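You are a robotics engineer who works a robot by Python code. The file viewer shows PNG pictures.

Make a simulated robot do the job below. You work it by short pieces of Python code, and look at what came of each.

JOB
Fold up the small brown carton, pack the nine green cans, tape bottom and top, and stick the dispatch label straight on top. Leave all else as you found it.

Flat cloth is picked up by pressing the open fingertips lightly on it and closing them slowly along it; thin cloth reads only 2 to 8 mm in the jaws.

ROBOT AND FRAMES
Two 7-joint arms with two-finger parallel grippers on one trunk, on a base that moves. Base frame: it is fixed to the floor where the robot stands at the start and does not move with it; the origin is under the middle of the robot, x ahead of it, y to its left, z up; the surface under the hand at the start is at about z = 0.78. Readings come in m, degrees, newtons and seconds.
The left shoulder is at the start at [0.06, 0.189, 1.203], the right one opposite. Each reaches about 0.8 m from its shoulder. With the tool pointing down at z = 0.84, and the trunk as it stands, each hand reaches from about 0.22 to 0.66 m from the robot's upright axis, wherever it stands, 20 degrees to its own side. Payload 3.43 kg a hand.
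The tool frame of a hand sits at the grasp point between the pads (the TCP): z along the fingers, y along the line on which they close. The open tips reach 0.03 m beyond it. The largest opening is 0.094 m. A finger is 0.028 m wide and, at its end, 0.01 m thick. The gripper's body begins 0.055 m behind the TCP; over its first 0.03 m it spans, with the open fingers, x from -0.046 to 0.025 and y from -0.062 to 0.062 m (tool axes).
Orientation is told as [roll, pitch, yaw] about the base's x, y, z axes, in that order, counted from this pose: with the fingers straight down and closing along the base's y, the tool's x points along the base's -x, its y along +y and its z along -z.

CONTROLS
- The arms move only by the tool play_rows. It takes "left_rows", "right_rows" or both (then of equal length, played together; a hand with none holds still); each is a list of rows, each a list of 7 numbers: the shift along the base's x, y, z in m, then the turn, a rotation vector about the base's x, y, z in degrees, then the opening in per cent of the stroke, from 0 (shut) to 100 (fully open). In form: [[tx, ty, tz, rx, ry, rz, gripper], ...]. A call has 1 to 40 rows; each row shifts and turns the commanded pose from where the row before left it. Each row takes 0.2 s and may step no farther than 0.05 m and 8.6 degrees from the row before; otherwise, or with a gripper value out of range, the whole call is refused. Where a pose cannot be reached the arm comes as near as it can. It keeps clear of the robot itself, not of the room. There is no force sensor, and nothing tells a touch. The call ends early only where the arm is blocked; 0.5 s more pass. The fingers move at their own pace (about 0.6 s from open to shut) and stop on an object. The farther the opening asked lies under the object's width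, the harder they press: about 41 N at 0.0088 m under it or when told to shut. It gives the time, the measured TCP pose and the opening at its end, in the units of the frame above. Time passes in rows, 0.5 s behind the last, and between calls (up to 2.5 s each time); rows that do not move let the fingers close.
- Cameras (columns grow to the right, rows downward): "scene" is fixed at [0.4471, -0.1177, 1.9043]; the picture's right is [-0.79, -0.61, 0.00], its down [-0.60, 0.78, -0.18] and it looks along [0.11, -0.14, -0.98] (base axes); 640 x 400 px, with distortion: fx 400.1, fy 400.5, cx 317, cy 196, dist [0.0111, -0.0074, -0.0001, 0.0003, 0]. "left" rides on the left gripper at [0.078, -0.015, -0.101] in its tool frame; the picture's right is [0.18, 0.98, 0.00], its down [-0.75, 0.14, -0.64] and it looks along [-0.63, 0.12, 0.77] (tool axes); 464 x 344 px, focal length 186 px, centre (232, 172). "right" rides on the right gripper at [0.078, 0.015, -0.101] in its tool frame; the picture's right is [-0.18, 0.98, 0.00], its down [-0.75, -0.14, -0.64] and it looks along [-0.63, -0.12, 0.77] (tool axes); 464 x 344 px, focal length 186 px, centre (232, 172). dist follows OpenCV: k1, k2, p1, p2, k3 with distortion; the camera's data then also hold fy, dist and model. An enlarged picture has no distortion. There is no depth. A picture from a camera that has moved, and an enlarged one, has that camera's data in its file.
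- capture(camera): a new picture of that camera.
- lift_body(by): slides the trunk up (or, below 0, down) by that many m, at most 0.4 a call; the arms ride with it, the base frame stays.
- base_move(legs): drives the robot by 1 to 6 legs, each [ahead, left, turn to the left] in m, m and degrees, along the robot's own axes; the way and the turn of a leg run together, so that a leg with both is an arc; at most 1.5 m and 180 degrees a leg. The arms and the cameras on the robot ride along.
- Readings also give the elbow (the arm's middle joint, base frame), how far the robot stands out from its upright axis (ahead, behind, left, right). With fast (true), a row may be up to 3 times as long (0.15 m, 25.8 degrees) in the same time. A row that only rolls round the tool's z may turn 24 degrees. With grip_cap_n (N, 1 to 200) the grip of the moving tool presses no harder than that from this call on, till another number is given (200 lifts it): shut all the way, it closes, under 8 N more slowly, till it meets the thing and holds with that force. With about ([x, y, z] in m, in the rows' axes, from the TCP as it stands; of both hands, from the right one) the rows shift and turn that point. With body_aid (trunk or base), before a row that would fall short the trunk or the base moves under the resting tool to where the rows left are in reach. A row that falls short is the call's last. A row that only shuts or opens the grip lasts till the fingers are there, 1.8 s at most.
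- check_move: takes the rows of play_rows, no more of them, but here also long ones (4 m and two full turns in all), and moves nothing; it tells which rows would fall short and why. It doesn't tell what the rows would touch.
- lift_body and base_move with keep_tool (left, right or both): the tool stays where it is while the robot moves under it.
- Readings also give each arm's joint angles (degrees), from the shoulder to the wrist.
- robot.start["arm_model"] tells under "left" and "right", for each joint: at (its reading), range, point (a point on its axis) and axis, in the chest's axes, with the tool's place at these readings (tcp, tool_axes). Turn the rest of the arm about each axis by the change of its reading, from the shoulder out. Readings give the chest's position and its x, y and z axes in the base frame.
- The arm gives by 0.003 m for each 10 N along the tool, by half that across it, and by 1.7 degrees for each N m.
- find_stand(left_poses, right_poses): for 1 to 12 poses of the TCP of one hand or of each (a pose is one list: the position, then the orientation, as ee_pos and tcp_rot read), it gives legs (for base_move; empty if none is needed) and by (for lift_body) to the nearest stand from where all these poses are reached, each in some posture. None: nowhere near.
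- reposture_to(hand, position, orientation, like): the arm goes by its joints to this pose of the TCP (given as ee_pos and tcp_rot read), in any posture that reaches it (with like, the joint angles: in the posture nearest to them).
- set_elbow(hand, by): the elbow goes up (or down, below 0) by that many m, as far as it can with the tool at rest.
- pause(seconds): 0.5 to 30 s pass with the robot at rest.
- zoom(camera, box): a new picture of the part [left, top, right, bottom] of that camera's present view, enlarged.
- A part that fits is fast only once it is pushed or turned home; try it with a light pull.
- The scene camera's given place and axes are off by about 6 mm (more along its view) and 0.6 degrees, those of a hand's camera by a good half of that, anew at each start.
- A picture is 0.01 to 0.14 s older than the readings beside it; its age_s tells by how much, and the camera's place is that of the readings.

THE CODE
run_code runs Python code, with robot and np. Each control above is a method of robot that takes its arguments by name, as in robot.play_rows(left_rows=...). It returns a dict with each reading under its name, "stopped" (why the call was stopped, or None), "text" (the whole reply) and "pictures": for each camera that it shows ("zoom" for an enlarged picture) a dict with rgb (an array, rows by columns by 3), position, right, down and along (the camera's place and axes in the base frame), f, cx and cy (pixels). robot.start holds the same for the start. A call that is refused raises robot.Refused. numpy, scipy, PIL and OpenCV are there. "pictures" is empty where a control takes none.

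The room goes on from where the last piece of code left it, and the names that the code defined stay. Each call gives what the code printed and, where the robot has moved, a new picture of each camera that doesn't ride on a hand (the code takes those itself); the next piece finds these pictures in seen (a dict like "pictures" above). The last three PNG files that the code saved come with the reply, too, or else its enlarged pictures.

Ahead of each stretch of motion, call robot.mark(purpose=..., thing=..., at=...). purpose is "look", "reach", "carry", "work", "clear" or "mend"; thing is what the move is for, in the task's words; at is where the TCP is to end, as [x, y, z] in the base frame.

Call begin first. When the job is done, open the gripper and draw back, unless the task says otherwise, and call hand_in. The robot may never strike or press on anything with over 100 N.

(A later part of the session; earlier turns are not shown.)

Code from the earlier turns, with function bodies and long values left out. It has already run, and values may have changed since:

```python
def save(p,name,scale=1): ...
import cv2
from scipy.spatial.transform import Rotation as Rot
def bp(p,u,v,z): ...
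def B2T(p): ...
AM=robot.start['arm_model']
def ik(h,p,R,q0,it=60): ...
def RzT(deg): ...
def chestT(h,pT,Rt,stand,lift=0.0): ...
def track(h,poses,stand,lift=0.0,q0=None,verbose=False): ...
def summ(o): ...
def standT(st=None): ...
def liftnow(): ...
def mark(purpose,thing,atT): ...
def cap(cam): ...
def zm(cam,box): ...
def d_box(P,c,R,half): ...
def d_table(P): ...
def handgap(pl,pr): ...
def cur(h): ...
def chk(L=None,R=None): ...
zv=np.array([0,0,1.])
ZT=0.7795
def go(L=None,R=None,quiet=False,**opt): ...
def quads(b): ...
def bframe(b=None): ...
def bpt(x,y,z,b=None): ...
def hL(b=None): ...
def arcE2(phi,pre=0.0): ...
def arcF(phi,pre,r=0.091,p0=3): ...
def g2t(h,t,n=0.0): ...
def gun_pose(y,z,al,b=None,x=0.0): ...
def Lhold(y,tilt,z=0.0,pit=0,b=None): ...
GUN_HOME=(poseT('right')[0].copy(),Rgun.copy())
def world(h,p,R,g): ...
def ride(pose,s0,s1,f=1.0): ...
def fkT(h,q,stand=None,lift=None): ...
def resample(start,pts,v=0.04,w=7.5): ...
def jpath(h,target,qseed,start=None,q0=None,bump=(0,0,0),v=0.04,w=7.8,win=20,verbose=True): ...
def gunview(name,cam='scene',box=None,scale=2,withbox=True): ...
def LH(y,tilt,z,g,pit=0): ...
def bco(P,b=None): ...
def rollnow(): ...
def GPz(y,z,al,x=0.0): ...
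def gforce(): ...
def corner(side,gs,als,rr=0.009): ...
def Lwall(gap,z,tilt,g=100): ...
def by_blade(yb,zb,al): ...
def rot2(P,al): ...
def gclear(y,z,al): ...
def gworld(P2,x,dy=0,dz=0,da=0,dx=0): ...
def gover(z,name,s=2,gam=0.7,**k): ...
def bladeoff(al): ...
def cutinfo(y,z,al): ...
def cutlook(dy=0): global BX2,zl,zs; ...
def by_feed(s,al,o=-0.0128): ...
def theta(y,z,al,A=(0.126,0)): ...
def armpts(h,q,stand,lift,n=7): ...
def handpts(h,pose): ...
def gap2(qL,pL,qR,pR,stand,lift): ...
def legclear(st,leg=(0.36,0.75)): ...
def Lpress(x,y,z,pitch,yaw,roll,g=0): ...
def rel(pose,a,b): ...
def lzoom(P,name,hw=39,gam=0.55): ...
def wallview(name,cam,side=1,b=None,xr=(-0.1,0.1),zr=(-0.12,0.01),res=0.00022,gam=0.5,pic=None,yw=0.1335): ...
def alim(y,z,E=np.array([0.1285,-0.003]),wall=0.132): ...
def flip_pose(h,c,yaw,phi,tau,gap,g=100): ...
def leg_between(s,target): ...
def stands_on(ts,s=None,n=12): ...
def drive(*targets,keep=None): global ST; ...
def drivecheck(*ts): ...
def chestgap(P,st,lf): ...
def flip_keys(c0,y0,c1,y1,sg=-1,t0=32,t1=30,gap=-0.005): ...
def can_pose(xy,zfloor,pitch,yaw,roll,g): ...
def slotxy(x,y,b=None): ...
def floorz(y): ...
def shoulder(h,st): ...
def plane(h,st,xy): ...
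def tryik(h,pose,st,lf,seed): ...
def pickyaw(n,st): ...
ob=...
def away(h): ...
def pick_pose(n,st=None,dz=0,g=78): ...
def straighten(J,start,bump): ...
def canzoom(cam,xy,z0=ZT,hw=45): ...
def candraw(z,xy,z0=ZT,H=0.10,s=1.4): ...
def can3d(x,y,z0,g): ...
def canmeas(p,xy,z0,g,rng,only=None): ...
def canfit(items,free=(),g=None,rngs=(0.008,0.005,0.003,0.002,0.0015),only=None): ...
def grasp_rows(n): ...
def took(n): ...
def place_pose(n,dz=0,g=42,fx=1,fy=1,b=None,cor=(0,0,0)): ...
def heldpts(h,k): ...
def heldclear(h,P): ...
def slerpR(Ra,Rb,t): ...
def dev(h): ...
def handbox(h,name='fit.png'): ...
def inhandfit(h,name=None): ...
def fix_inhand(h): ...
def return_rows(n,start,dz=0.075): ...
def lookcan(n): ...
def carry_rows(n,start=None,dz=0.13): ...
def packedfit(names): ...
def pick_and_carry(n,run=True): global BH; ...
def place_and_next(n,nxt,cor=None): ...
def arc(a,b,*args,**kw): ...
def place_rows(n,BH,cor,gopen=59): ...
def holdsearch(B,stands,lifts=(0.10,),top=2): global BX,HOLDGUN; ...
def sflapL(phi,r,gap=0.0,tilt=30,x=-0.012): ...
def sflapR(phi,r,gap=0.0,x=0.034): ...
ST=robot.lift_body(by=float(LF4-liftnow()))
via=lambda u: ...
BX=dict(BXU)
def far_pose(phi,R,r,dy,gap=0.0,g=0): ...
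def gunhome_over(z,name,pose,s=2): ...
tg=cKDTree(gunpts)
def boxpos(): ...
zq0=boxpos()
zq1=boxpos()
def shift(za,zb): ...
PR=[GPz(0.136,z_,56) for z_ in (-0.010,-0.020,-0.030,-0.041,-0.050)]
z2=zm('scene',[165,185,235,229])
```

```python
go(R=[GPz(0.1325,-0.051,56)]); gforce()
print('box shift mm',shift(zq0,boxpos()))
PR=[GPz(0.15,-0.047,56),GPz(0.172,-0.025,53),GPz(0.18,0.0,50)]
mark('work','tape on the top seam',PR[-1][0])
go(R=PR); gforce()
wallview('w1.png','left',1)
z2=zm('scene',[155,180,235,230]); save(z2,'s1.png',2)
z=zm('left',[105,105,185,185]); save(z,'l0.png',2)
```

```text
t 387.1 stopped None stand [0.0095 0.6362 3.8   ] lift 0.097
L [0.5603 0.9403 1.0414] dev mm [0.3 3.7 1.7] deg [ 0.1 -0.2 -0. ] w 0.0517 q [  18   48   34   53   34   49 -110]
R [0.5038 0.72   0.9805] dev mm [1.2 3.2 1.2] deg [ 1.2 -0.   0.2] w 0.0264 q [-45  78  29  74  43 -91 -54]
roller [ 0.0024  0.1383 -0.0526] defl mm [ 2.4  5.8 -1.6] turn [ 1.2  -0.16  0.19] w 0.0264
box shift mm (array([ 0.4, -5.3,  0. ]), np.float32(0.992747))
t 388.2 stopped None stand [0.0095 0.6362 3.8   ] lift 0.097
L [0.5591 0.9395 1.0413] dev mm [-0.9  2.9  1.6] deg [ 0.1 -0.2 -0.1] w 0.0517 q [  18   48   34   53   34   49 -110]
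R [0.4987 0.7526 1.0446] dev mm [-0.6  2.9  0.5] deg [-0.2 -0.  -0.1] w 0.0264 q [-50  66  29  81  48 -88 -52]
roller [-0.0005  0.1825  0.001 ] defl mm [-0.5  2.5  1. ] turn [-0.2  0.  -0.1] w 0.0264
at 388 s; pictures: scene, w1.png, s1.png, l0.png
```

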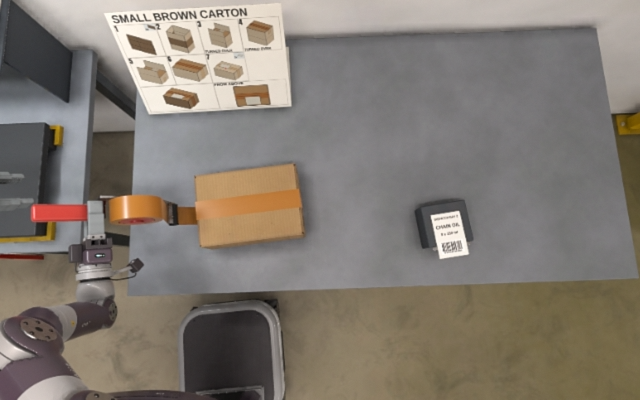

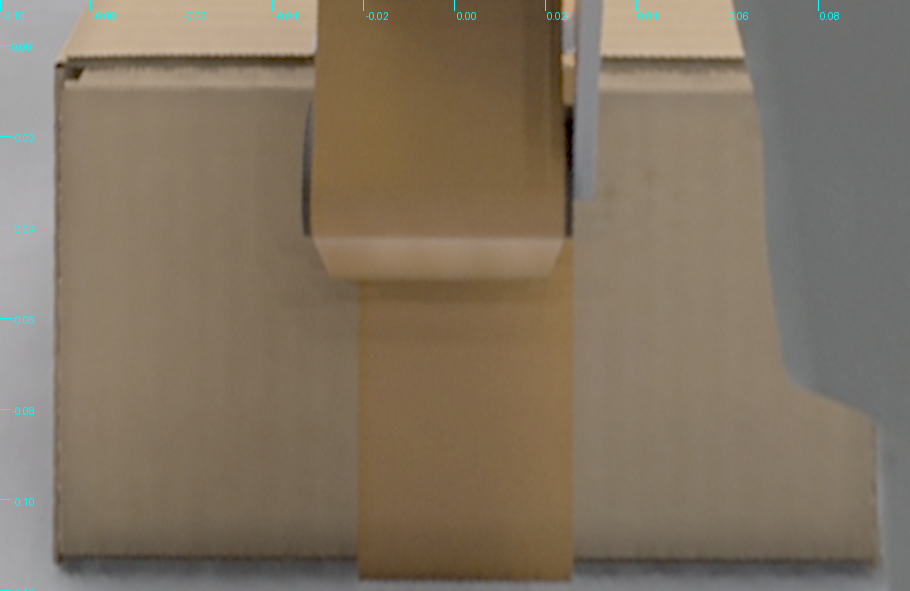

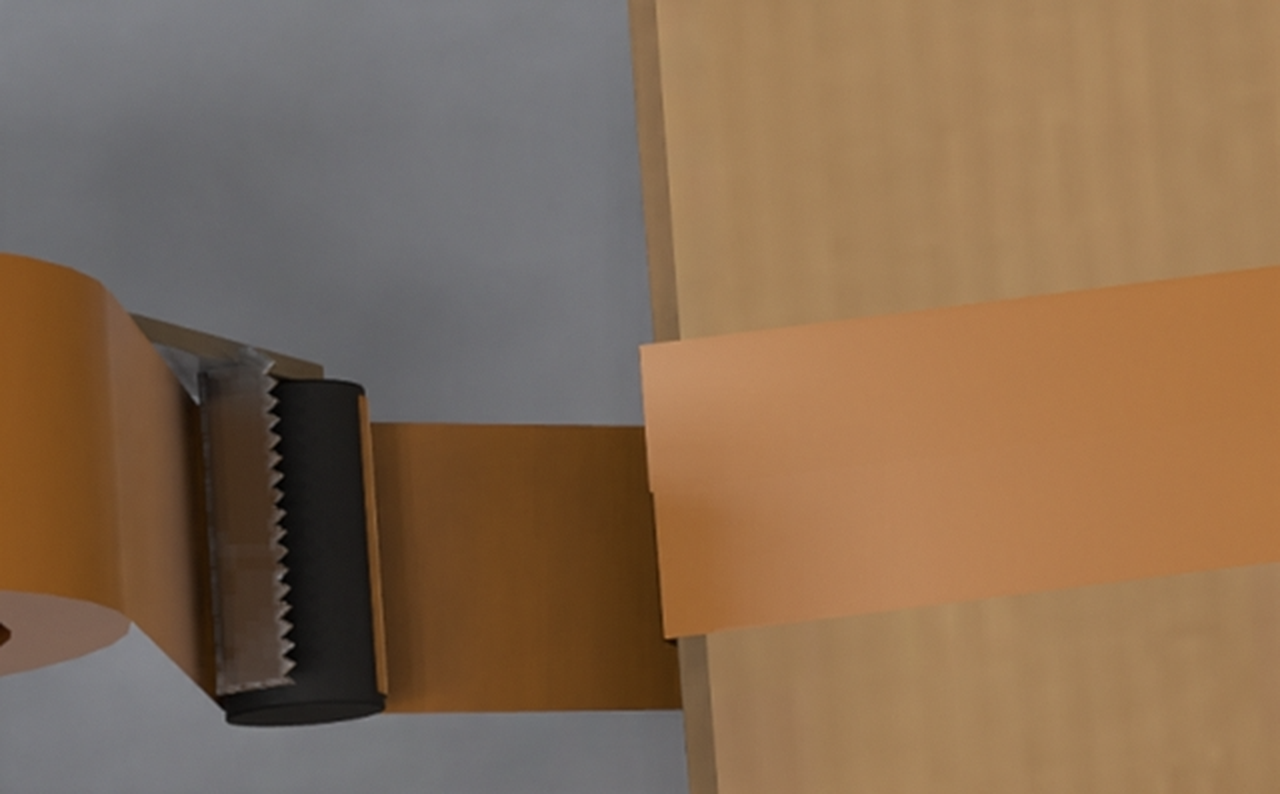

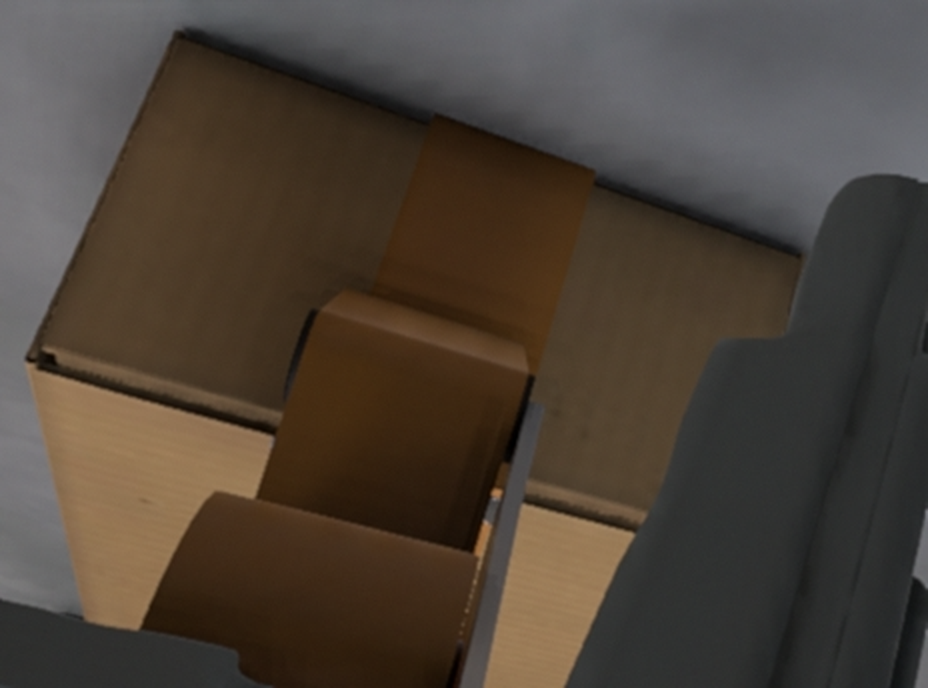

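```python
BX['x']+=0.001+0.0009; BX['y']+=0.001-0.0053
save(cap('left'),'l1.png',2)
zL=zm('left',[70,165,130,210]); save(zL,'l0.png',2.5)
zS=zm('scene',[400,190,505,262]); save(zS,'s1.png',2)
print(AM['right']['range']); print(zL['rgb'].shape,zS['rgb'].shape)
```

```text
[[-129.0, 129.0], [-18.0, 155.0], [-26.0, 95.0], [2.0, 147.0], [-164.0, 164.0], [-115.0, 55.0], [-172.0, 172.0]]
(344, 464, 3) (397, 640, 3)
at 388 s; pictures: l1.png, l0.png, s1.png
```

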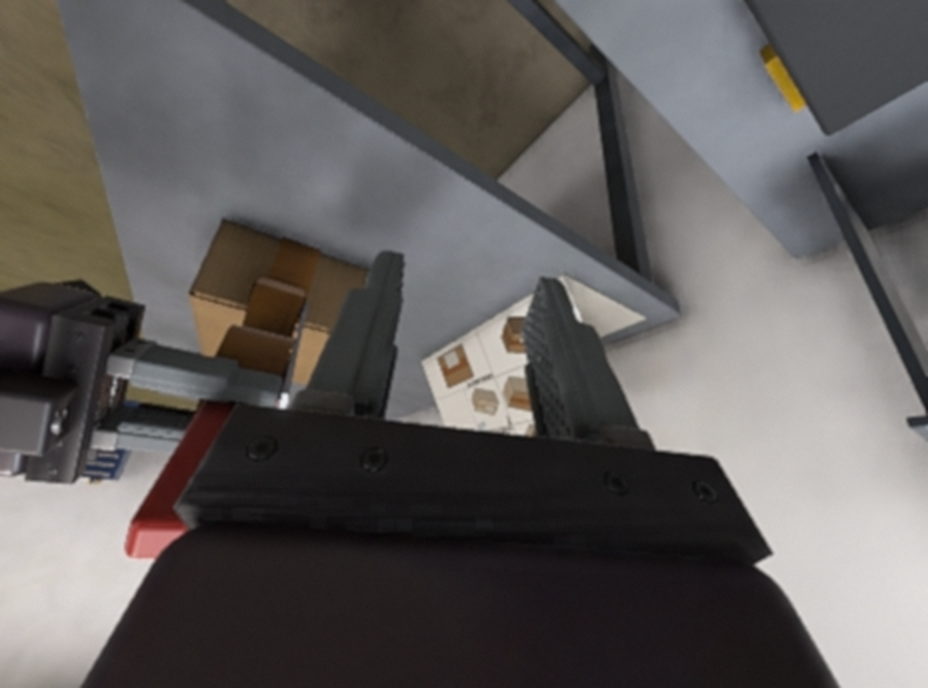

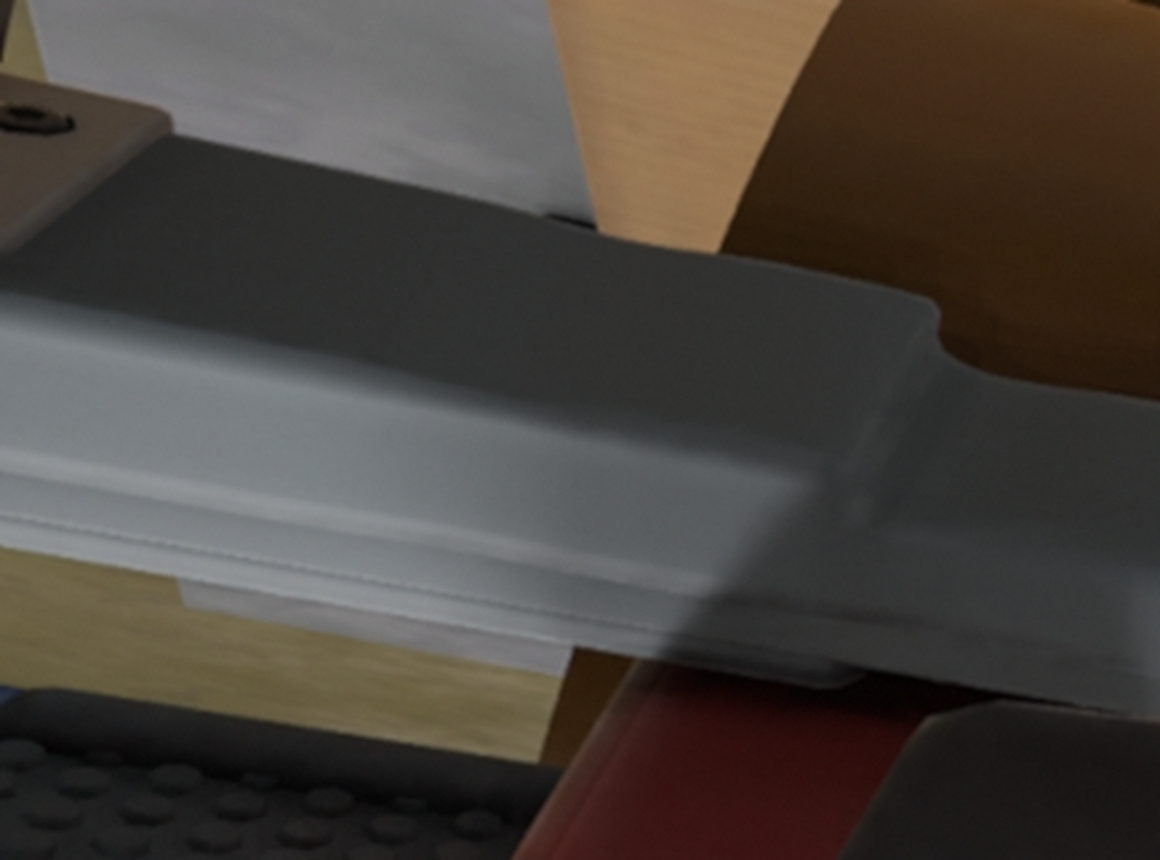

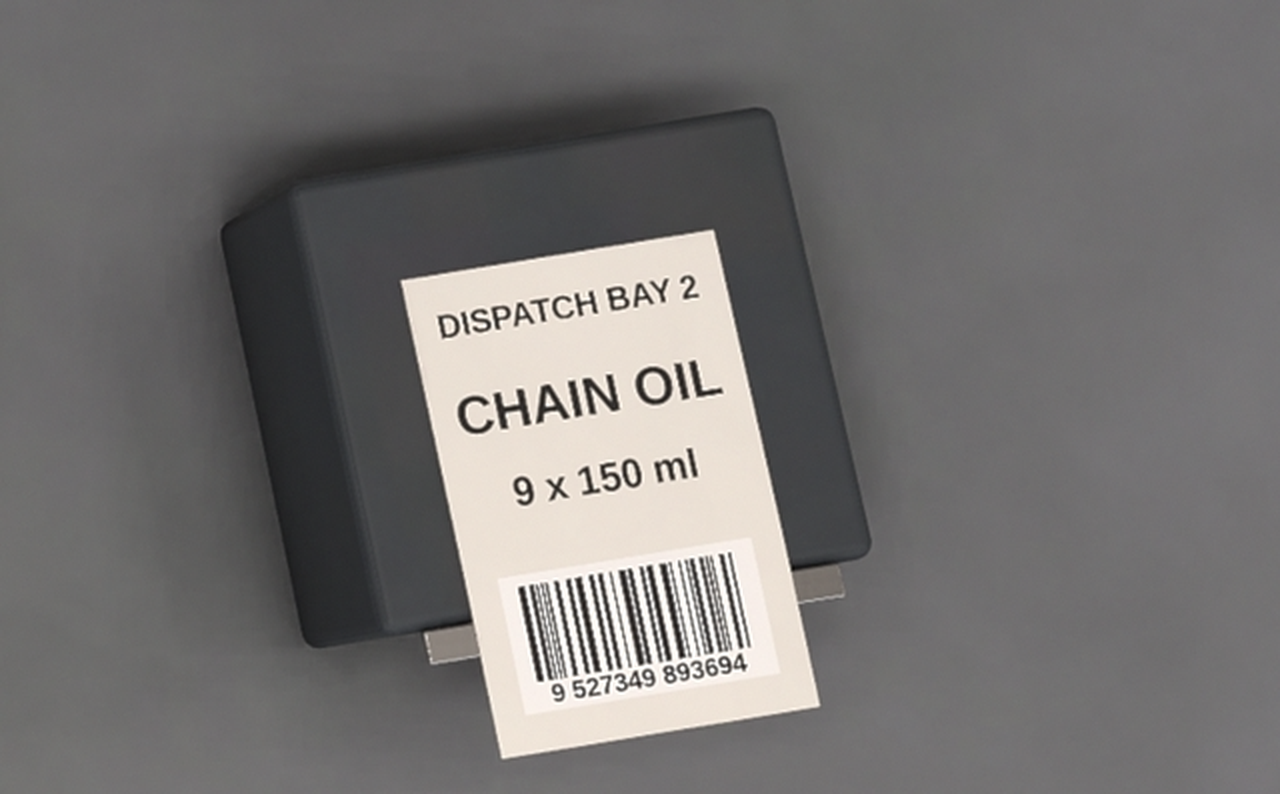

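```python
def S(u,v,z): return B2T(bp(zS,u/2,v/2,z))
for bot,top in [((221,228),(295,185)),((305,648),(380,636))]:
    b0=S(*bot,ZT); best=min((np.linalg.norm((S(*top,h)-b0)[:2]),h) for h in np.arange(0.8,0.95,0.001)); print(b0.round(4),best)
for h in (0.87,0.88,0.89):
    C=np.array([S(*uv,h) for uv in [(401,281),(714,229),(820,706),(502,759)]])
    print(h,C.round(4).tolist(),[round(float(np.linalg.norm(C[i]-C[(i+1)%4])),4) for i in range(4)],np.degrees(np.arctan2(*(C[0]-C[3])[[1,0]])),np.degrees(np.arctan2(*(C[1]-C[2])[[1,0]])))
    print('  peel',[S(*uv,h).round(4).tolist() for uv in [(431,665),(845,597),(424,632),(838,566)]],'disp',[S(*uv,h).round(4).tolist() for uv in [(295,185),(775,106),(873,556),(380,636)]])
```

```text
[ 0.5283 -0.0056  0.7795] (np.float64(0.0001657756940058225), np.float64(0.8540000000000001))
[ 0.4203 -0.0195  0.7795] (np.float64(0.0004605859224654552), np.float64(0.8490000000000001))
0.87 [[0.5022, -0.0248, 0.87], [0.5127, -0.1, 0.87], [0.4002, -0.1147, 0.87], [0.3899, -0.0397, 0.87]] [0.0759, 0.1135, 0.0757, 0.1133] 7.577514886716267 7.454759071857592
  peel [[0.412, -0.0249, 0.87], [0.4252, -0.1229, 0.87], [0.4196, -0.0239, 0.87], [0.4325, -0.1219, 0.87]] disp [[0.5258, -0.0014, 0.87], [0.5419, -0.1172, 0.87], [0.4346, -0.1304, 0.87], [0.419, -0.0136, 0.87]]
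0.88 [[0.501, -0.0219, 0.88], [0.5113, -0.0964, 0.88], [0.3999, -0.111, 0.88], [0.3898, -0.0367, 0.88]] [0.0752, 0.1124, 0.0749, 0.1122] 7.577514886716197 7.4547590718576044
  peel [[0.4116, -0.022, 0.88], [0.4247, -0.1191, 0.88], [0.4192, -0.021, 0.88], [0.4319, -0.1181, 0.88]] disp [[0.5243, 0.0013, 0.88], [0.5402, -0.1134, 0.88], [0.434, -0.1264, 0.88], [0.4186, -0.0108, 0.88]]
0.89 [[0.4997, -0.019, 0.89], [0.51, -0.0928, 0.89], [0.3997, -0.1072, 0.89], [0.3896, -0.0337, 0.89]] [0.0744, 0.1113, 0.0742, 0.1111] 7.577514886716306 7.454759071857645
  peel [[0.4112, -0.0192, 0.89], [0.4242, -0.1152, 0.89], [0.4188, -0.0181, 0.89], [0.4313, -0.1143, 0.89]] disp [[0.5229, 0.0039, 0.89], [0.5386, -0.1096, 0.89], [0.4334, -0.1225, 0.89], [0.4181, -0.008, 0.89]]
at 388 s; pictures: none, as the robot has not moved
```

```python
PR=[GPz(0.187,0.035,45),GPz(0.185,0.066,40),GPz(0.175,0.095,35)]
print(handgap([cur('left')]*3,PR)); chk(R=PR)
mark('work','tape on the top seam',PR[-1][0])
go(R=PR)
wallview('w1.png','left',1)
z2=zm('scene',[130,150,320,269]); save(z2,'s1.png',2)
S4=(0.125,0.41,12.0)
drivecheck(S4)
```

```text
(0.1022, 0)
check(3/1): every row is in reach
t 389.5 stopped None stand [0.0095 0.6362 3.8   ] lift 0.099
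L [0.5584 0.9417 1.042 ] dev mm [-1.6  5.1  2.3] deg [ 0.1 -0.2 -0. ] w 0.0517 q [  18   48   34   53   34   49 -110]
R [0.5069 0.7019 1.1664] dev mm [1.1 2.8 0.1] deg [-0.3 -0.2  0.1] w 0.0264 q [-43  40  34 103  41 -88 -37]
legs [0.036, 0.24, 0.726] box L 0.203 R 0.083 maxX 0.67 0.67 low 1.009 0.983
at 389 s; pictures: scene, w1.png, s1.png
```

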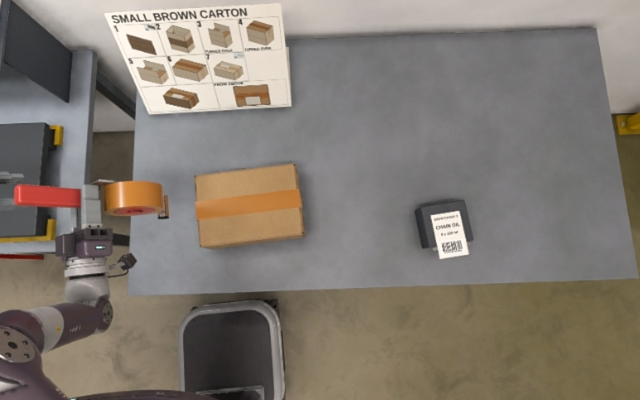

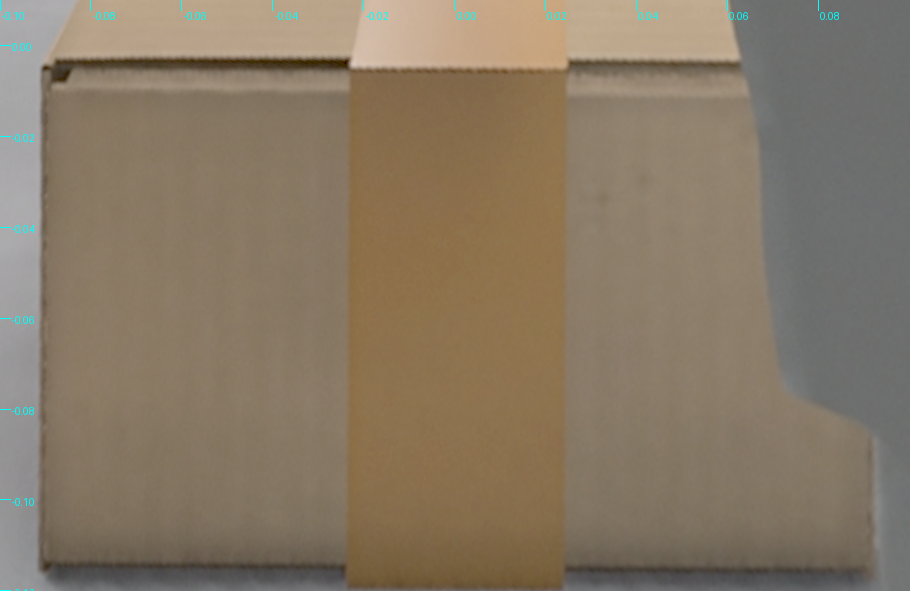

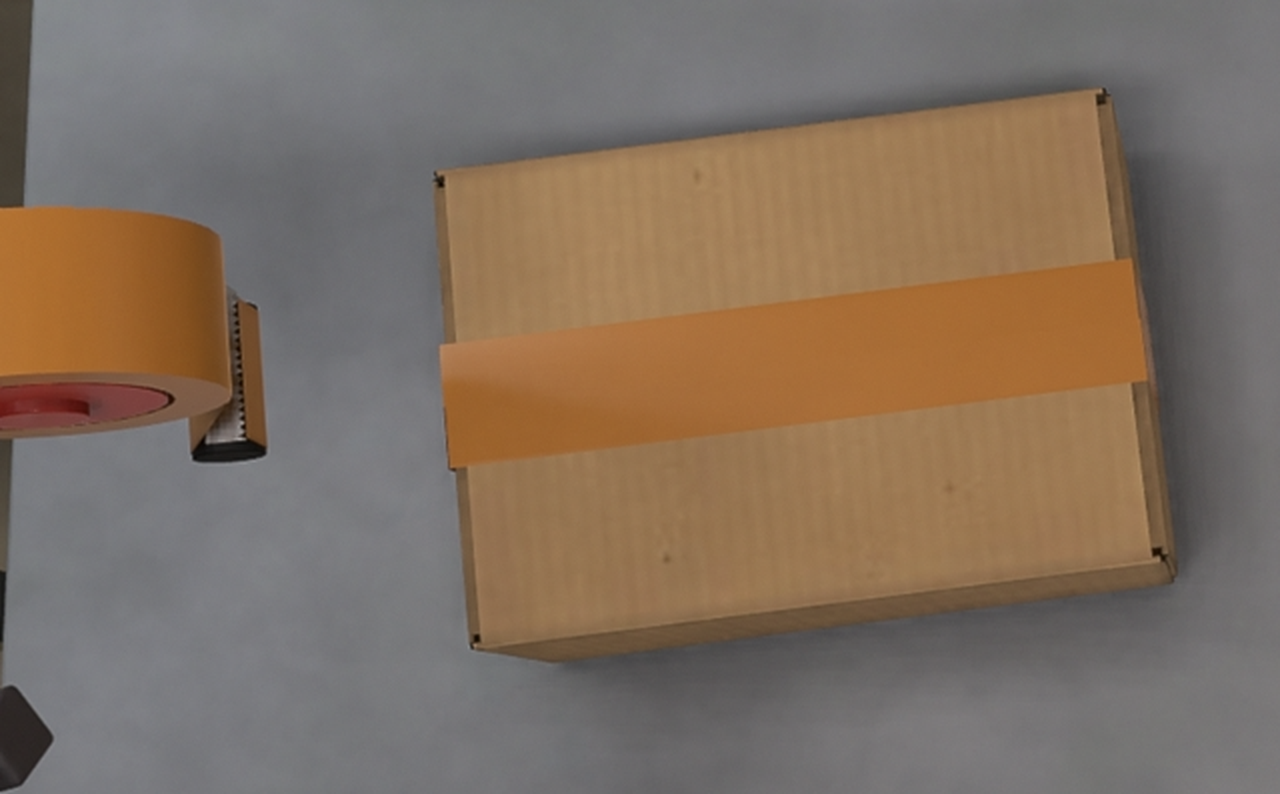

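```python
HOLDGUN=False
C=np.array([S(*uv,0.857) for uv in [(401,281),(714,229),(820,706),(502,759)]]); LAB=dict(c=C.mean(0),yaw=7.5,L=0.115,W=0.077); print(C.round(4))
def tool_zy(zd,yd):
    zd=np.array(zd,float)/np.linalg.norm(zd); yd=np.array(yd,float); yd=yd-zd*(yd@zd); yd/=np.linalg.norm(yd); return np.stack([np.cross(yd,zd),yd,zd],1)
def pick_pose(s,back=0.0,g=40,ov=0.018,dz=0):
    e=RzT(LAB['yaw'])[:,0]; R=tool_zy(e,[0,0,s]); return (LAB['c']+e*(-LAB['L']/2+ov-0.03-back)+[0,0,dz],R,g)
def place_pose(s,th=21,dz=0.0,x=-0.046,y0=0.0575,ov=0.018,g=0,back=0):
    c,ex,ey,nx=bframe(); e=ey*np.cos(np.radians(th))-zv*np.sin(np.radians(th)); R=tool_zy(e,[0,0,s])
    return (bpt(x,y0,hL()+0.003-0.003+dz)-e*(LAB['L']-ov+0.03+back),R,g)
for st in [(0.125,0.41,12.0),(0.125,0.38,5),(0.13,0.34,0),(0.13,0.36,-10)]:
  for lf in (0.098,):
    print(st,lf,'leg %.3f'%legclear(st))
    q,e,m=ik('right',*chestT('right',GUN_HOME[0],GUN_HOME[1],st,lf),[17,70,30,60,0,25,-103]); print('  gun',q.round(),round(e,3),round(m))
    for s in (1,-1):
      for nm,k in (('pick',pick_pose(s)),('pre',pick_pose(s,0.07)),('place',place_pose(s))):
        best=[]
        for seed in ([100,60,20,70,-90,-90,0],[100,60,20,70,90,-90,0],[100,60,20,70,-90,-90,150],[100,60,20,70,-90,-90,-150],[20,60,20,70,-90,-90,0]):
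            q,e,m=ik('right',*chestT('right',k[0],k[1],st,lf),seed); best.append((round(e,3),-round(m),q.round().astype(int).tolist()))
        print('  ',s,nm,sorted(best)[0])
    k=Lpress(-0.046,0.04,0,25,BX['yaw']-90,0); q,e,m=ik('left',*chestT('left',k[0],k[1],st,lf),[-6,38,58,71,69,33,-156]); print('  left',q.round(),round(e,3),round(m))
HOLDGUN=True
```

```text
[[ 0.5038 -0.0286  0.857 ]
 [ 0.5144 -0.1047  0.857 ]
 [ 0.4005 -0.1196  0.857 ]
 [ 0.3901 -0.0437  0.857 ]]
(0.125, 0.41, 12.0) 0.098 leg 0.041
  gun [  15.   90.   13.   45.    0.   32. -100.] 0.0 23
   1 pick (np.float64(0.0), -20, [109, 115, 13, 37, -104, -94, 104])
   1 pre (np.float64(0.0), -10, [119, 122, 4, 33, -113, -99, 110])
   1 place (np.float64(0.0), -48, [21, 74, 24, 90, -101, -67, 82])
   -1 pick (np.float64(0.0), -20, [109, 114, 16, 34, -104, -94, -75])
   -1 pre (np.float64(0.0), -10, [119, 122, 3, 34, -113, -99, -71])
   -1 place (np.float64(0.0), -48, [21, 71, 30, 86, -102, -67, -97])
  left [ -16.   29.   77.   56.   63.   28. -138.] 0.0 18
(0.125, 0.38, 5) 0.098 leg 0.078
  gun [  3.  98.   4.  40.   0.  38. -96.] 0.0 17
   1 pick (np.float64(0.0), -25, [99, 112, 12, 53, -101, -90, 93])
   1 pre (np.float64(0.0), -18, [111, 111, 19, 40, -113, -94, 99])
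   1 place (np.float64(0.0), -46, [6, 66, 42, 73, -97, -69, 90])
   -1 pick (np.float64(0.0), -24, [99, 106, 29, 38, -101, -91, -83])
   -1 pre (np.float64(0.0), -18, [111, 110, 23, 37, -113, -94, -80])
   -1 place (np.float64(0.0), -46, [6, 64, 46, 69, -97, -69, -89])
  left [  -4.   24.   81.   60.   64.   28. -146.] 0.0 14
(0.13, 0.34, 0) 0.098 leg 0.138
  gun [ -7. 105.  -2.  33.   0.  44. -90.] 0.0 11
   1 pick (np.float64(0.0), -26, [92, 103, 32, 48, -99, -89, 87])
   1 pre (np.float64(0.0), -23, [106, 104, 29, 46, -114, -90, 91])
   1 place (np.float64(0.0), -46, [-7, 67, 40, 71, -90, -69, 92])
   -1 pick (np.float64(0.0), -26, [92, 107, 22, 57, -99, -89, -96])
   -1 pre (np.float64(0.0), -23, [106, 103, 33, 42, -114, -91, -88])
   -1 place (np.float64(0.0), -46, [-7, 65, 44, 68, -90, -69, -86])
  left [  10.   22.   83.   63.   61.   29. -153.] 0.0 12
(0.13, 0.36, -10) 0.098 leg 0.152
  gun [-15. 121. -15.  15.   0.  55. -92.] 0.017 0
   1 pick (np.float64(0.0), -25, [75, 104, 30, 46, -92, -90, 90])
   1 pre (np.float64(0.0), -25, [89, 105, 29, 45, -106, -90, 92])
   1 place (np.float64(0.0), -46, [-14, 70, 36, 66, -94, -69, 99])
   -1 pick (np.float64(0.0), -25, [75, 103, 34, 42, -92, -90, -89])
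   -1 pre (np.float64(0.0), -25, [89, 108, 19, 54, -106, -90, -91])
   -1 place (np.float64(0.0), -46, [-14, 75, 26, 74, -94, -69, -84])
  left [  20.   16.   88.   67.   69.   27. -161.] 0.0 7
at 389 s; pictures: none, as the robot has not moved
```

```python
S4=(0.125,0.385,7.0)
drivecheck(S4)
mark('carry','tape gun',GUN_HOME[0])
drive(S4)
gp=(GUN_HOME[0]+[0,0,0.05],GUN_HOME[1],0)
for bump in [(0,0,0.0),(0,0,0.05),(-0.03,-0.02,0.06)]:
    J=jpath('right',gp,[10,85,10,55,0,30,-98],bump=bump)
    print(bump,len(J),'low',round(min(handpts('right',k)[:,2].min() for k in J)-ZT,3),{n:round(float(min(f(handpts('right',k),0) for k in J)),3) for n,f in ob.items() if n!='gun'},handgap([cur('left')]*len(J),J))
```

```text
legs [0.031, 0.239, 0.695] box L 0.155 R 0.083 maxX 0.71 0.67 low 1.009 0.983
t 392.0 stopped None stand [0.1249 0.3843 7.2   ] lift 0.097
L [0.656  0.7257 1.0409] dev mm [0. 0. 0.] deg [0. 0. 0.] w 0.0517 q [  18   48   34   53   34   49 -110]
R [0.6165 0.484  1.1654] dev mm [0. 0. 0.] deg [0. 0. 0.] w 0.0264 q [-43  40  34 103  41 -88 -37]
q1 [  6.  83.   8.  55.   0.  33. -96.] 0.0
(0, 0, 0.0) 14 low 0.05 {'box': 0.001, 'card': 0.087, 'disp': 0.134} (0.1344, 2)
q1 [  6.  83.   8.  55.   0.  33. -96.] 0.0
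(0, 0, 0.05) 14 low 0.052 {'box': 0.027, 'card': 0.101, 'disp': 0.134} (0.1397, 2)
q1 [  6.  83.   8.  55.   0.  33. -96.] 0.0
(-0.03, -0.02, 0.06) 14 low 0.052 {'box': 0.023, 'card': 0.129, 'disp': 0.134} (0.147, 2)
at 392 s; pictures: scene
```

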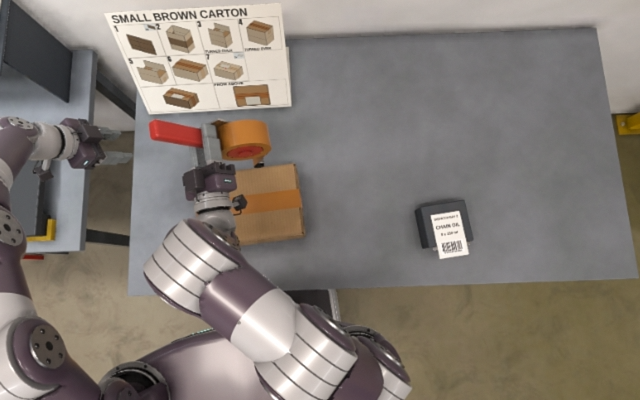

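```python
J=jpath('right',gp,[10,85,10,55,0,30,-98],bump=(0,0,0.065))
PR=J+[(GUN_HOME[0]+[0,0,0.022],GUN_HOME[1],0),(GUN_HOME[0]+[0,0,0.007],GUN_HOME[1],0),(GUN_HOME[0]+[0,0,0.0],GUN_HOME[1],0)]
print({n:round(float(min(f(handpts('right',k),0) for k in resample(cur('right'),PR,0.01,2))),3) for n,f in ob.items() if n!='gun'})
chk(R=PR)
mark('carry','tape gun',GUN_HOME[0])
go(R=PR)
save(cap('right'),'r1.png',2)
wallview('w1.png','right',-1)
z=zm('scene',[290,100,420,181]); gunhome_over(z,'g1.png',GUN_HOME,1.6)
```

```text
q1 [  6.  83.   8.  55.   0.  33. -96.] 0.0
{'box': 0.027, 'card': 0.104, 'disp': 0.134}
check(17/1): every row is in reach
t 397.6 stopped None stand [0.1248 0.3843 7.2   ] lift 0.101
L [0.6553 0.7244 1.0427] dev mm [-0.7 -1.3  1.8] deg [-0.   0.2 -0.1] w 0.0517 q [  18   48   35   51   34   49 -110]
R [0.6993 0.2173 0.8185] dev mm [0.6 1.2 1.8] deg [-0.   0.2  0. ] w 0.0264 q [  6  99  -4  53   0  32 -97]
at 398 s; pictures: scene, r1.png, w1.png, g1.png
```

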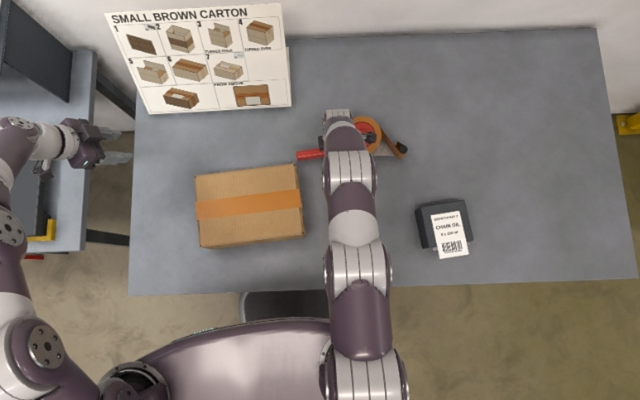

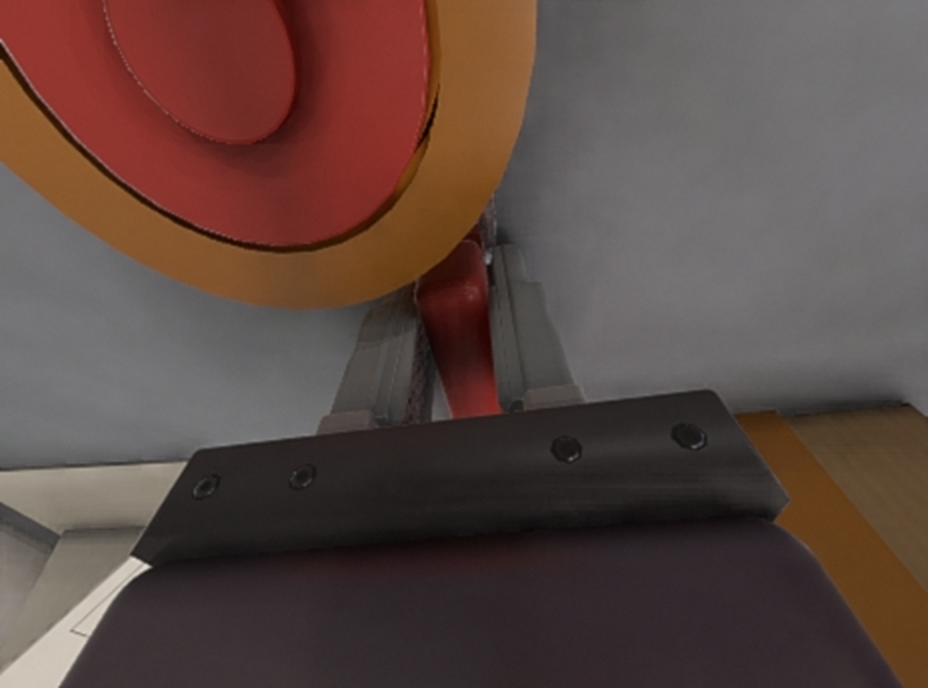

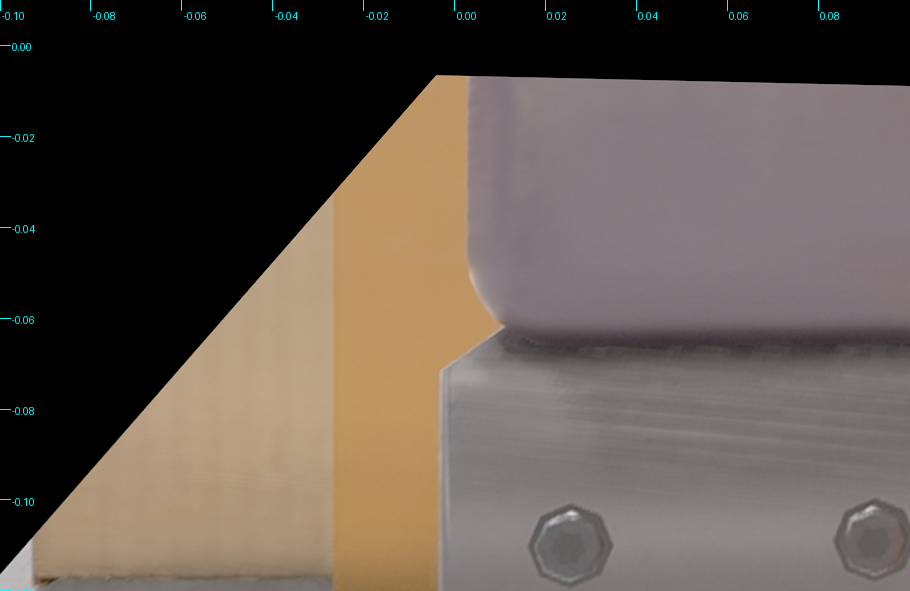

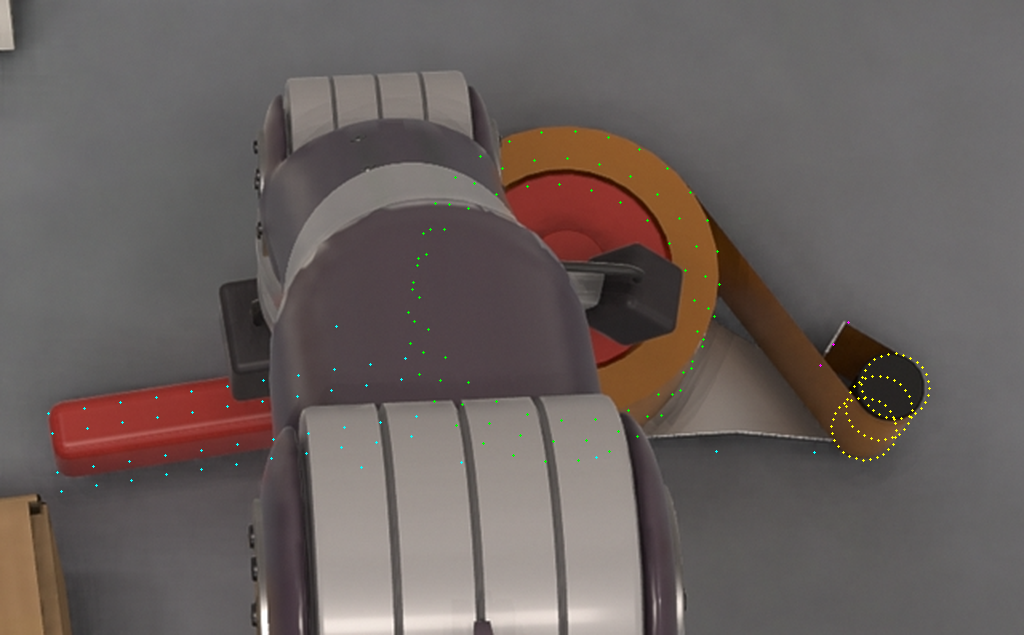

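```python
HOLDGUN=False
Rl=RzT(7.5)
ob['disp']=lambda P,i:d_box(P,np.array([0.481,-0.072,0.817]),Rl,np.array([0.066,0.062,0.04]))
ob['label']=lambda P,i:d_box(P,LAB['c'],Rl,np.array([0.0575,0.0385,0.001]))
g_open=(GUN_HOME[0],GUN_HOME[1],55); g_up=(GUN_HOME[0]+[0,0,0.075],GUN_HOME[1],55)
qu=track('right',[g_up[:2]],standT(),liftnow(),ST['right_joint angles'])[0][0]
pre=pick_pose(-1,0.045,g=40)
for bump in [(0,0,0.06),(-0.05,0,0.08),(-0.08,0.03,0.10)]:
    J=jpath('right',pre,[106,110,20,40,-110,-93,-80],start=g_up,q0=qu,bump=bump)
    Jf=resample(g_up,J,0.01,2)
    print(bump,len(J),'table',round(min(d_table(handpts('right',k)) for k in Jf),3),{n:round(float(min(f(handpts('right',k),0) for k in Jf)),3) for n,f in ob.items() if n!='gun'},'gun',round(min(tg.query(handpts('right',k))[0].min() for k in Jf),3))
    print([np.round(k[0],2).tolist() for k in J[::2]])
```

```text
q1 [ 110.  111.   19.   40. -110.  -93.  -80.] 0.0
(0, 0, 0.06) 21 table 0.026 {'box': 0.108, 'card': 0.17, 'disp': 0.005, 'label': 0.017} gun 0.009
[[0.71, 0.18, 0.89], [0.72, 0.1, 0.89], [0.72, 0.02, 0.89], [0.7, -0.06, 0.89], [0.67, -0.13, 0.89], [0.63, -0.2, 0.9], [0.57, -0.25, 0.9], [0.51, -0.25, 0.89], [0.44, -0.21, 0.87], [0.39, -0.15, 0.86], [0.34, -0.09, 0.86]]
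q1 [ 110.  111.   19.   40. -110.  -93.  -80.] 0.0
(-0.05, 0, 0.08) 21 table 0.032 {'box': 0.108, 'card': 0.172, 'disp': 0.017, 'label': 0.017} gun 0.022
[[0.7, 0.18, 0.89], [0.7, 0.1, 0.89], [0.69, 0.02, 0.9], [0.67, -0.05, 0.9], [0.63, -0.12, 0.91], [0.59, -0.19, 0.91], [0.53, -0.24, 0.92], [0.47, -0.25, 0.91], [0.42, -0.21, 0.89], [0.38, -0.16, 0.87], [0.34, -0.09, 0.86]]
q1 [ 110.  111.   19.   40. -110.  -93.  -80.] 0.0
(-0.08, 0.03, 0.1) 20 table 0.034 {'box': 0.108, 'card': 0.173, 'disp': 0.021, 'label': 0.013} gun 0.028
[[0.7, 0.18, 0.89], [0.69, 0.1, 0.9], [0.67, 0.02, 0.91], [0.63, -0.05, 0.92], [0.59, -0.12, 0.93], [0.54, -0.18, 0.94], [0.48, -0.22, 0.93], [0.43, -0.22, 0.91], [0.39, -0.18, 0.89], [0.36, -0.12, 0.87]]
at 398 s; pictures: none, as the robot has not moved
```

```python
pre=pick_pose(-1,0.06,g=40,dz=0.004)
for bump in [(-0.08,0.0,0.14),(-0.10,0.0,0.17),(-0.06,0,0.17)]:
    J=jpath('right',pre,[106,110,20,40,-110,-93,-80],start=g_up,q0=qu,bump=bump)
    Jf=resample(g_up,J,0.01,2)
    print(bump,len(J),'table',round(min(d_table(handpts('right',k)) for k in Jf),3),{n:round(float(min(f(handpts('right',k),0) for k in Jf)),3) for n,f in ob.items() if n!='gun'},'gun',round(min(tg.query(handpts('right',k))[0].min() for k in Jf),3))
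    o=track('right',[k[:2] for k in J],standT(),liftnow(),qu); print(summ(o),[np.round(x[0][[0,4,5,6]]).astype(int).tolist() for x in o[::2]])
    chk(R=[g_open,((g_open[0]+g_up[0])/2,g_up[1],55),g_up]+J)
```

```text
q1 [ 112.  111.   18.   40. -112.  -94.  -80.] 0.0
(-0.08, 0.0, 0.14) 22 table 0.047 {'box': 0.109, 'card': 0.173, 'disp': 0.041, 'label': 0.027} gun 0.029
err 0.257 margin 0 [[10, 0, 25, -100], [19, 1, 11, -109], [28, 6, 6, -123], [37, 13, 7, -137], [46, 25, 7, -157], [54, 35, 4, -172], [61, 33, 3, -172], [68, 36, 7, -172], [75, 40, 21, -172], [82, 45, 38, -172], [89, 48, 54, -172]]
check(25/1): right hand would fall short: row 14, 15, 16, 17, 18, 19, 20, 21, 22, 23, 24, 25 (row 14: joint 3, 7 at its end (1 is at the shoulder); short by 0.037 m and 4.0 degrees; another posture of the arm reaches the last pose; with body_aid the robot looks for a place from which the rows are in reach)
q1 [ 112.  111.   18.   40. -112.  -94.  -80.] 0.0
(-0.1, 0.0, 0.17) 22 table 0.047 {'box': 0.109, 'card': 0.174, 'disp': 0.049, 'label': 0.032} gun 0.03
err 0.257 margin 0 [[10, 0, 24, -100], [19, 1, 10, -109], [28, 7, 7, -123], [38, 15, 8, -140], [47, 31, 8, -163], [55, 35, 4, -172], [63, 32, 5, -172], [72, 35, 13, -172], [78, 40, 26, -172], [84, 45, 42, -172], [90, 48, 55, -172]]
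check(25/1): right hand would fall short: row 13, 14, 15, 16, 17, 18, 19, 20, 21, 22, 23, 24, 25 (row 13: joint 3, 7 at its end (1 is at the shoulder); short by 0.02 m and 2.0 degrees; another posture of the arm reaches the last pose; with body_aid the robot looks for a place from which the rows are in reach)
q1 [ 112.  111.   18.   40. -112.  -94.  -80.] 0.0
(-0.06, 0, 0.17) 22 table 0.047 {'box': 0.109, 'card': 0.173, 'disp': 0.037, 'label': 0.024} gun 0.03
err 0.257 margin 0 [[10, 0, 25, -100], [19, 0, 13, -108], [28, 6, 4, -122], [36, 9, 8, -133], [45, 19, 7, -150], [54, 26, 9, -162], [61, 34, 6, -172], [68, 37, 11, -172], [75, 42, 25, -172], [82, 46, 41, -172], [89, 49, 55, -172]]
check(25/1): right hand would fall short: row 15, 16, 17, 18, 19, 20, 21, 22, 23, 24, 25 (row 15: joint 3, 7 at its end (1 is at the shoulder); short by 0.04 m and 5.0 degrees; another posture of the arm reaches the last pose; with body_aid the robot looks for a place from which the rows are in reach)
at 398 s; pictures: scene
```

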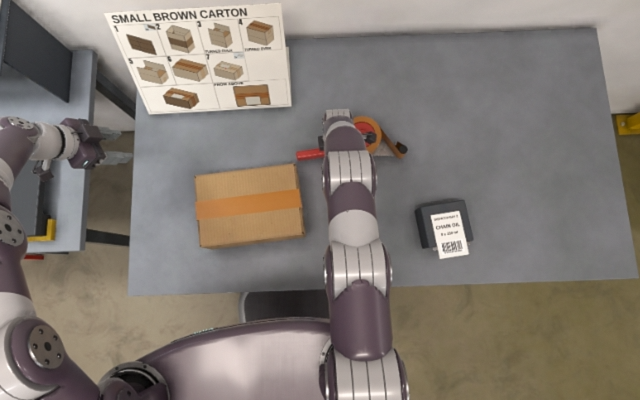

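```python
def jpath2(h,target,qseed,start,q0,qb=np.zeros(7),win=22,v=0.042,w=7.8,j1pow=1.0):
    q0=np.array(q0,float); q1,e,m=ik(h,*chestT(h,target[0],target[1],standT(),liftnow()),qseed)
    S_=np.linspace(0,1,101); Q=q0+S_[:,None]*(q1-q0)+np.sin(np.pi*S_)[:,None]*np.array(qb,float); Q[:,0]=q0[0]+S_**j1pow*(q1[0]-q0[0])
    if q0[5]*q1[5]<0:
        w_=min(win,.75*abs(q0[5]),.75*abs(q1[5]))
        a=np.clip((np.abs(Q[:,5])-w_)/np.where(Q[:,5]*q0[5]>0,abs(q0[5])-w_,abs(q1[5])-w_),0,1)
        Q[:,4]=np.where(Q[:,5]*q0[5]>0,q0[4],q1[4])*a
    P=[fkT(h,q) for q in Q]; d0=start[0]-P[0][0]; d1=target[0]-P[-1][0]
    r0=Rot.from_matrix(start[1]@P[0][1].T).as_rotvec(); r1=Rot.from_matrix(target[1]@P[-1][1].T).as_rotvec()
    pts=[(p+d0*(1-s)+d1*s,Rot.from_rotvec(r0*(1-s)+r1*s).as_matrix()@R,start[2]+(target[2]-start[2])*s) for (p,R),s in zip(P,S_)][1:]
    return resample(start,pts,v,w)
for qb in [(0,-25,0,20,0,0,0),(0,-35,5,30,0,0,0),(0,-40,10,35,0,0,0)]:
    J=jpath2('right',pre,[106,110,20,40,-110,-93,-80],g_up,qu,qb)
    Jf=resample(g_up,J,0.01,2)
    print(qb,len(J),'table',round(min(d_table(handpts('right',k)) for k in Jf),3),{n:round(float(min(f(handpts('right',k),0) for k in Jf)),3) for n,f in ob.items() if n!='gun'},'gun',round(min(tg.query(handpts('right',k))[0].min() for k in Jf),3))
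    print([np.round(k[0],2).tolist() for k in J[::2]])
    o=track('right',[k[:2] for k in J],standT(),liftnow(),qu); print(summ(o),[np.round(x[0][[0,4,5,6]]).astype(int).tolist() for x in o[::2]])
    chk(R=[g_open,((g_open[0]+g_up[0])/2,g_up[1],55),g_up]+J)
```

```text
(0, -25, 0, 20, 0, 0, 0) 24 table 0.046 {'box': 0.108, 'card': 0.17, 'disp': 0.034, 'label': 0.024} gun 0.029
[[0.71, 0.18, 0.9], [0.73, 0.1, 0.92], [0.74, 0.02, 0.94], [0.73, -0.06, 0.96], [0.71, -0.13, 0.98], [0.67, -0.21, 1.0], [0.62, -0.27, 1.0], [0.56, -0.31, 0.99], [0.49, -0.3, 0.96], [0.43, -0.26, 0.92], [0.38, -0.2, 0.89], [0.34, -0.13, 0.87]]
err 0.000 margin 17 [[10, 0, 27, -96], [18, 0, 18, -94], [26, 0, 8, -93], [34, -1, 0, -91], [41, 0, -9, -91], [49, 0, -18, -90], [58, -12, -29, -88], [71, -36, -44, -86], [83, -59, -60, -84], [93, -77, -71, -83], [101, -92, -81, -82], [109, -105, -90, -81]]
check(27/1): right hand would fall short: row 16, 17, 18, 19, 20, 21, 22, 23, 24, 25, 26, 27 (row 16: joint 4, 7 at its end (1 is at the shoulder); short by 0.031 m and 6.0 degrees; another posture of the arm reaches the last pose; with body_aid the robot looks for a place from which the rows are in reach)
(0, -35, 5, 30, 0, 0, 0) 23 table 0.047 {'box': 0.108, 'card': 0.172, 'disp': 0.033, 'label': 0.023} gun 0.03
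[[0.71, 0.18, 0.9], [0.72, 0.1, 0.93], [0.71, 0.02, 0.96], [0.7, -0.05, 0.98], [0.67, -0.13, 1.0], [0.63, -0.2, 1.01], [0.58, -0.26, 1.02], [0.52, -0.29, 1.0], [0.46, -0.27, 0.96], [0.41, -0.22, 0.92], [0.36, -0.16, 0.88], [0.32, -0.09, 0.86]]
err 0.000 margin 17 [[10, 0, 27, -96], [19, 0, 17, -94], [27, 0, 7, -93], [35, 0, -2, -92], [43, 0, -12, -91], [51, 0, -21, -89], [62, -20, -35, -87], [75, -44, -50, -86], [88, -67, -65, -84], [97, -84, -76, -83], [105, -99, -85, -82], [112, -112, -94, -81]]
check(26/1): right hand would fall short: row 16, 17, 18, 19, 20, 21, 22, 23, 24, 25, 26 (row 16: joint 4, 7 at its end (1 is at the shoulder); short by 0.036 m and 7.0 degrees; another posture of the arm reaches the last pose; with body_aid the robot looks for a place from which the rows are in reach)
(0, -40, 10, 35, 0, 0, 0) 22 table 0.047 {'box': 0.108, 'card': 0.173, 'disp': 0.03, 'label': 0.021} gun 0.03
[[0.7, 0.18, 0.9], [0.7, 0.1, 0.93], [0.69, 0.02, 0.95], [0.66, -0.05, 0.98], [0.63, -0.12, 0.99], [0.59, -0.19, 1.0], [0.54, -0.24, 1.0], [0.5, -0.26, 0.98], [0.44, -0.24, 0.94], [0.39, -0.19, 0.9], [0.34, -0.13, 0.87]]
err 0.000 margin 17 [[10, 0, 27, -96], [19, 0, 17, -94], [28, 0, 6, -93], [36, 0, -4, -92], [45, 0, -14, -90], [54, -5, -25, -89], [67, -28, -40, -87], [79, -51, -55, -85], [91, -73, -69, -84], [101, -91, -80, -83], [108, -105, -89, -82]]
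check(25/1): right hand would fall short: row 15, 16, 17, 18, 19, 20, 21, 22, 23, 24, 25 (row 15: joint 3, 7 at its end (1 is at the shoulder); short by 0.019 m and 4.0 degrees; another posture of the arm reaches the last pose; with body_aid the robot looks for a place from which the rows are in reach)
at 398 s; pictures: scene
```

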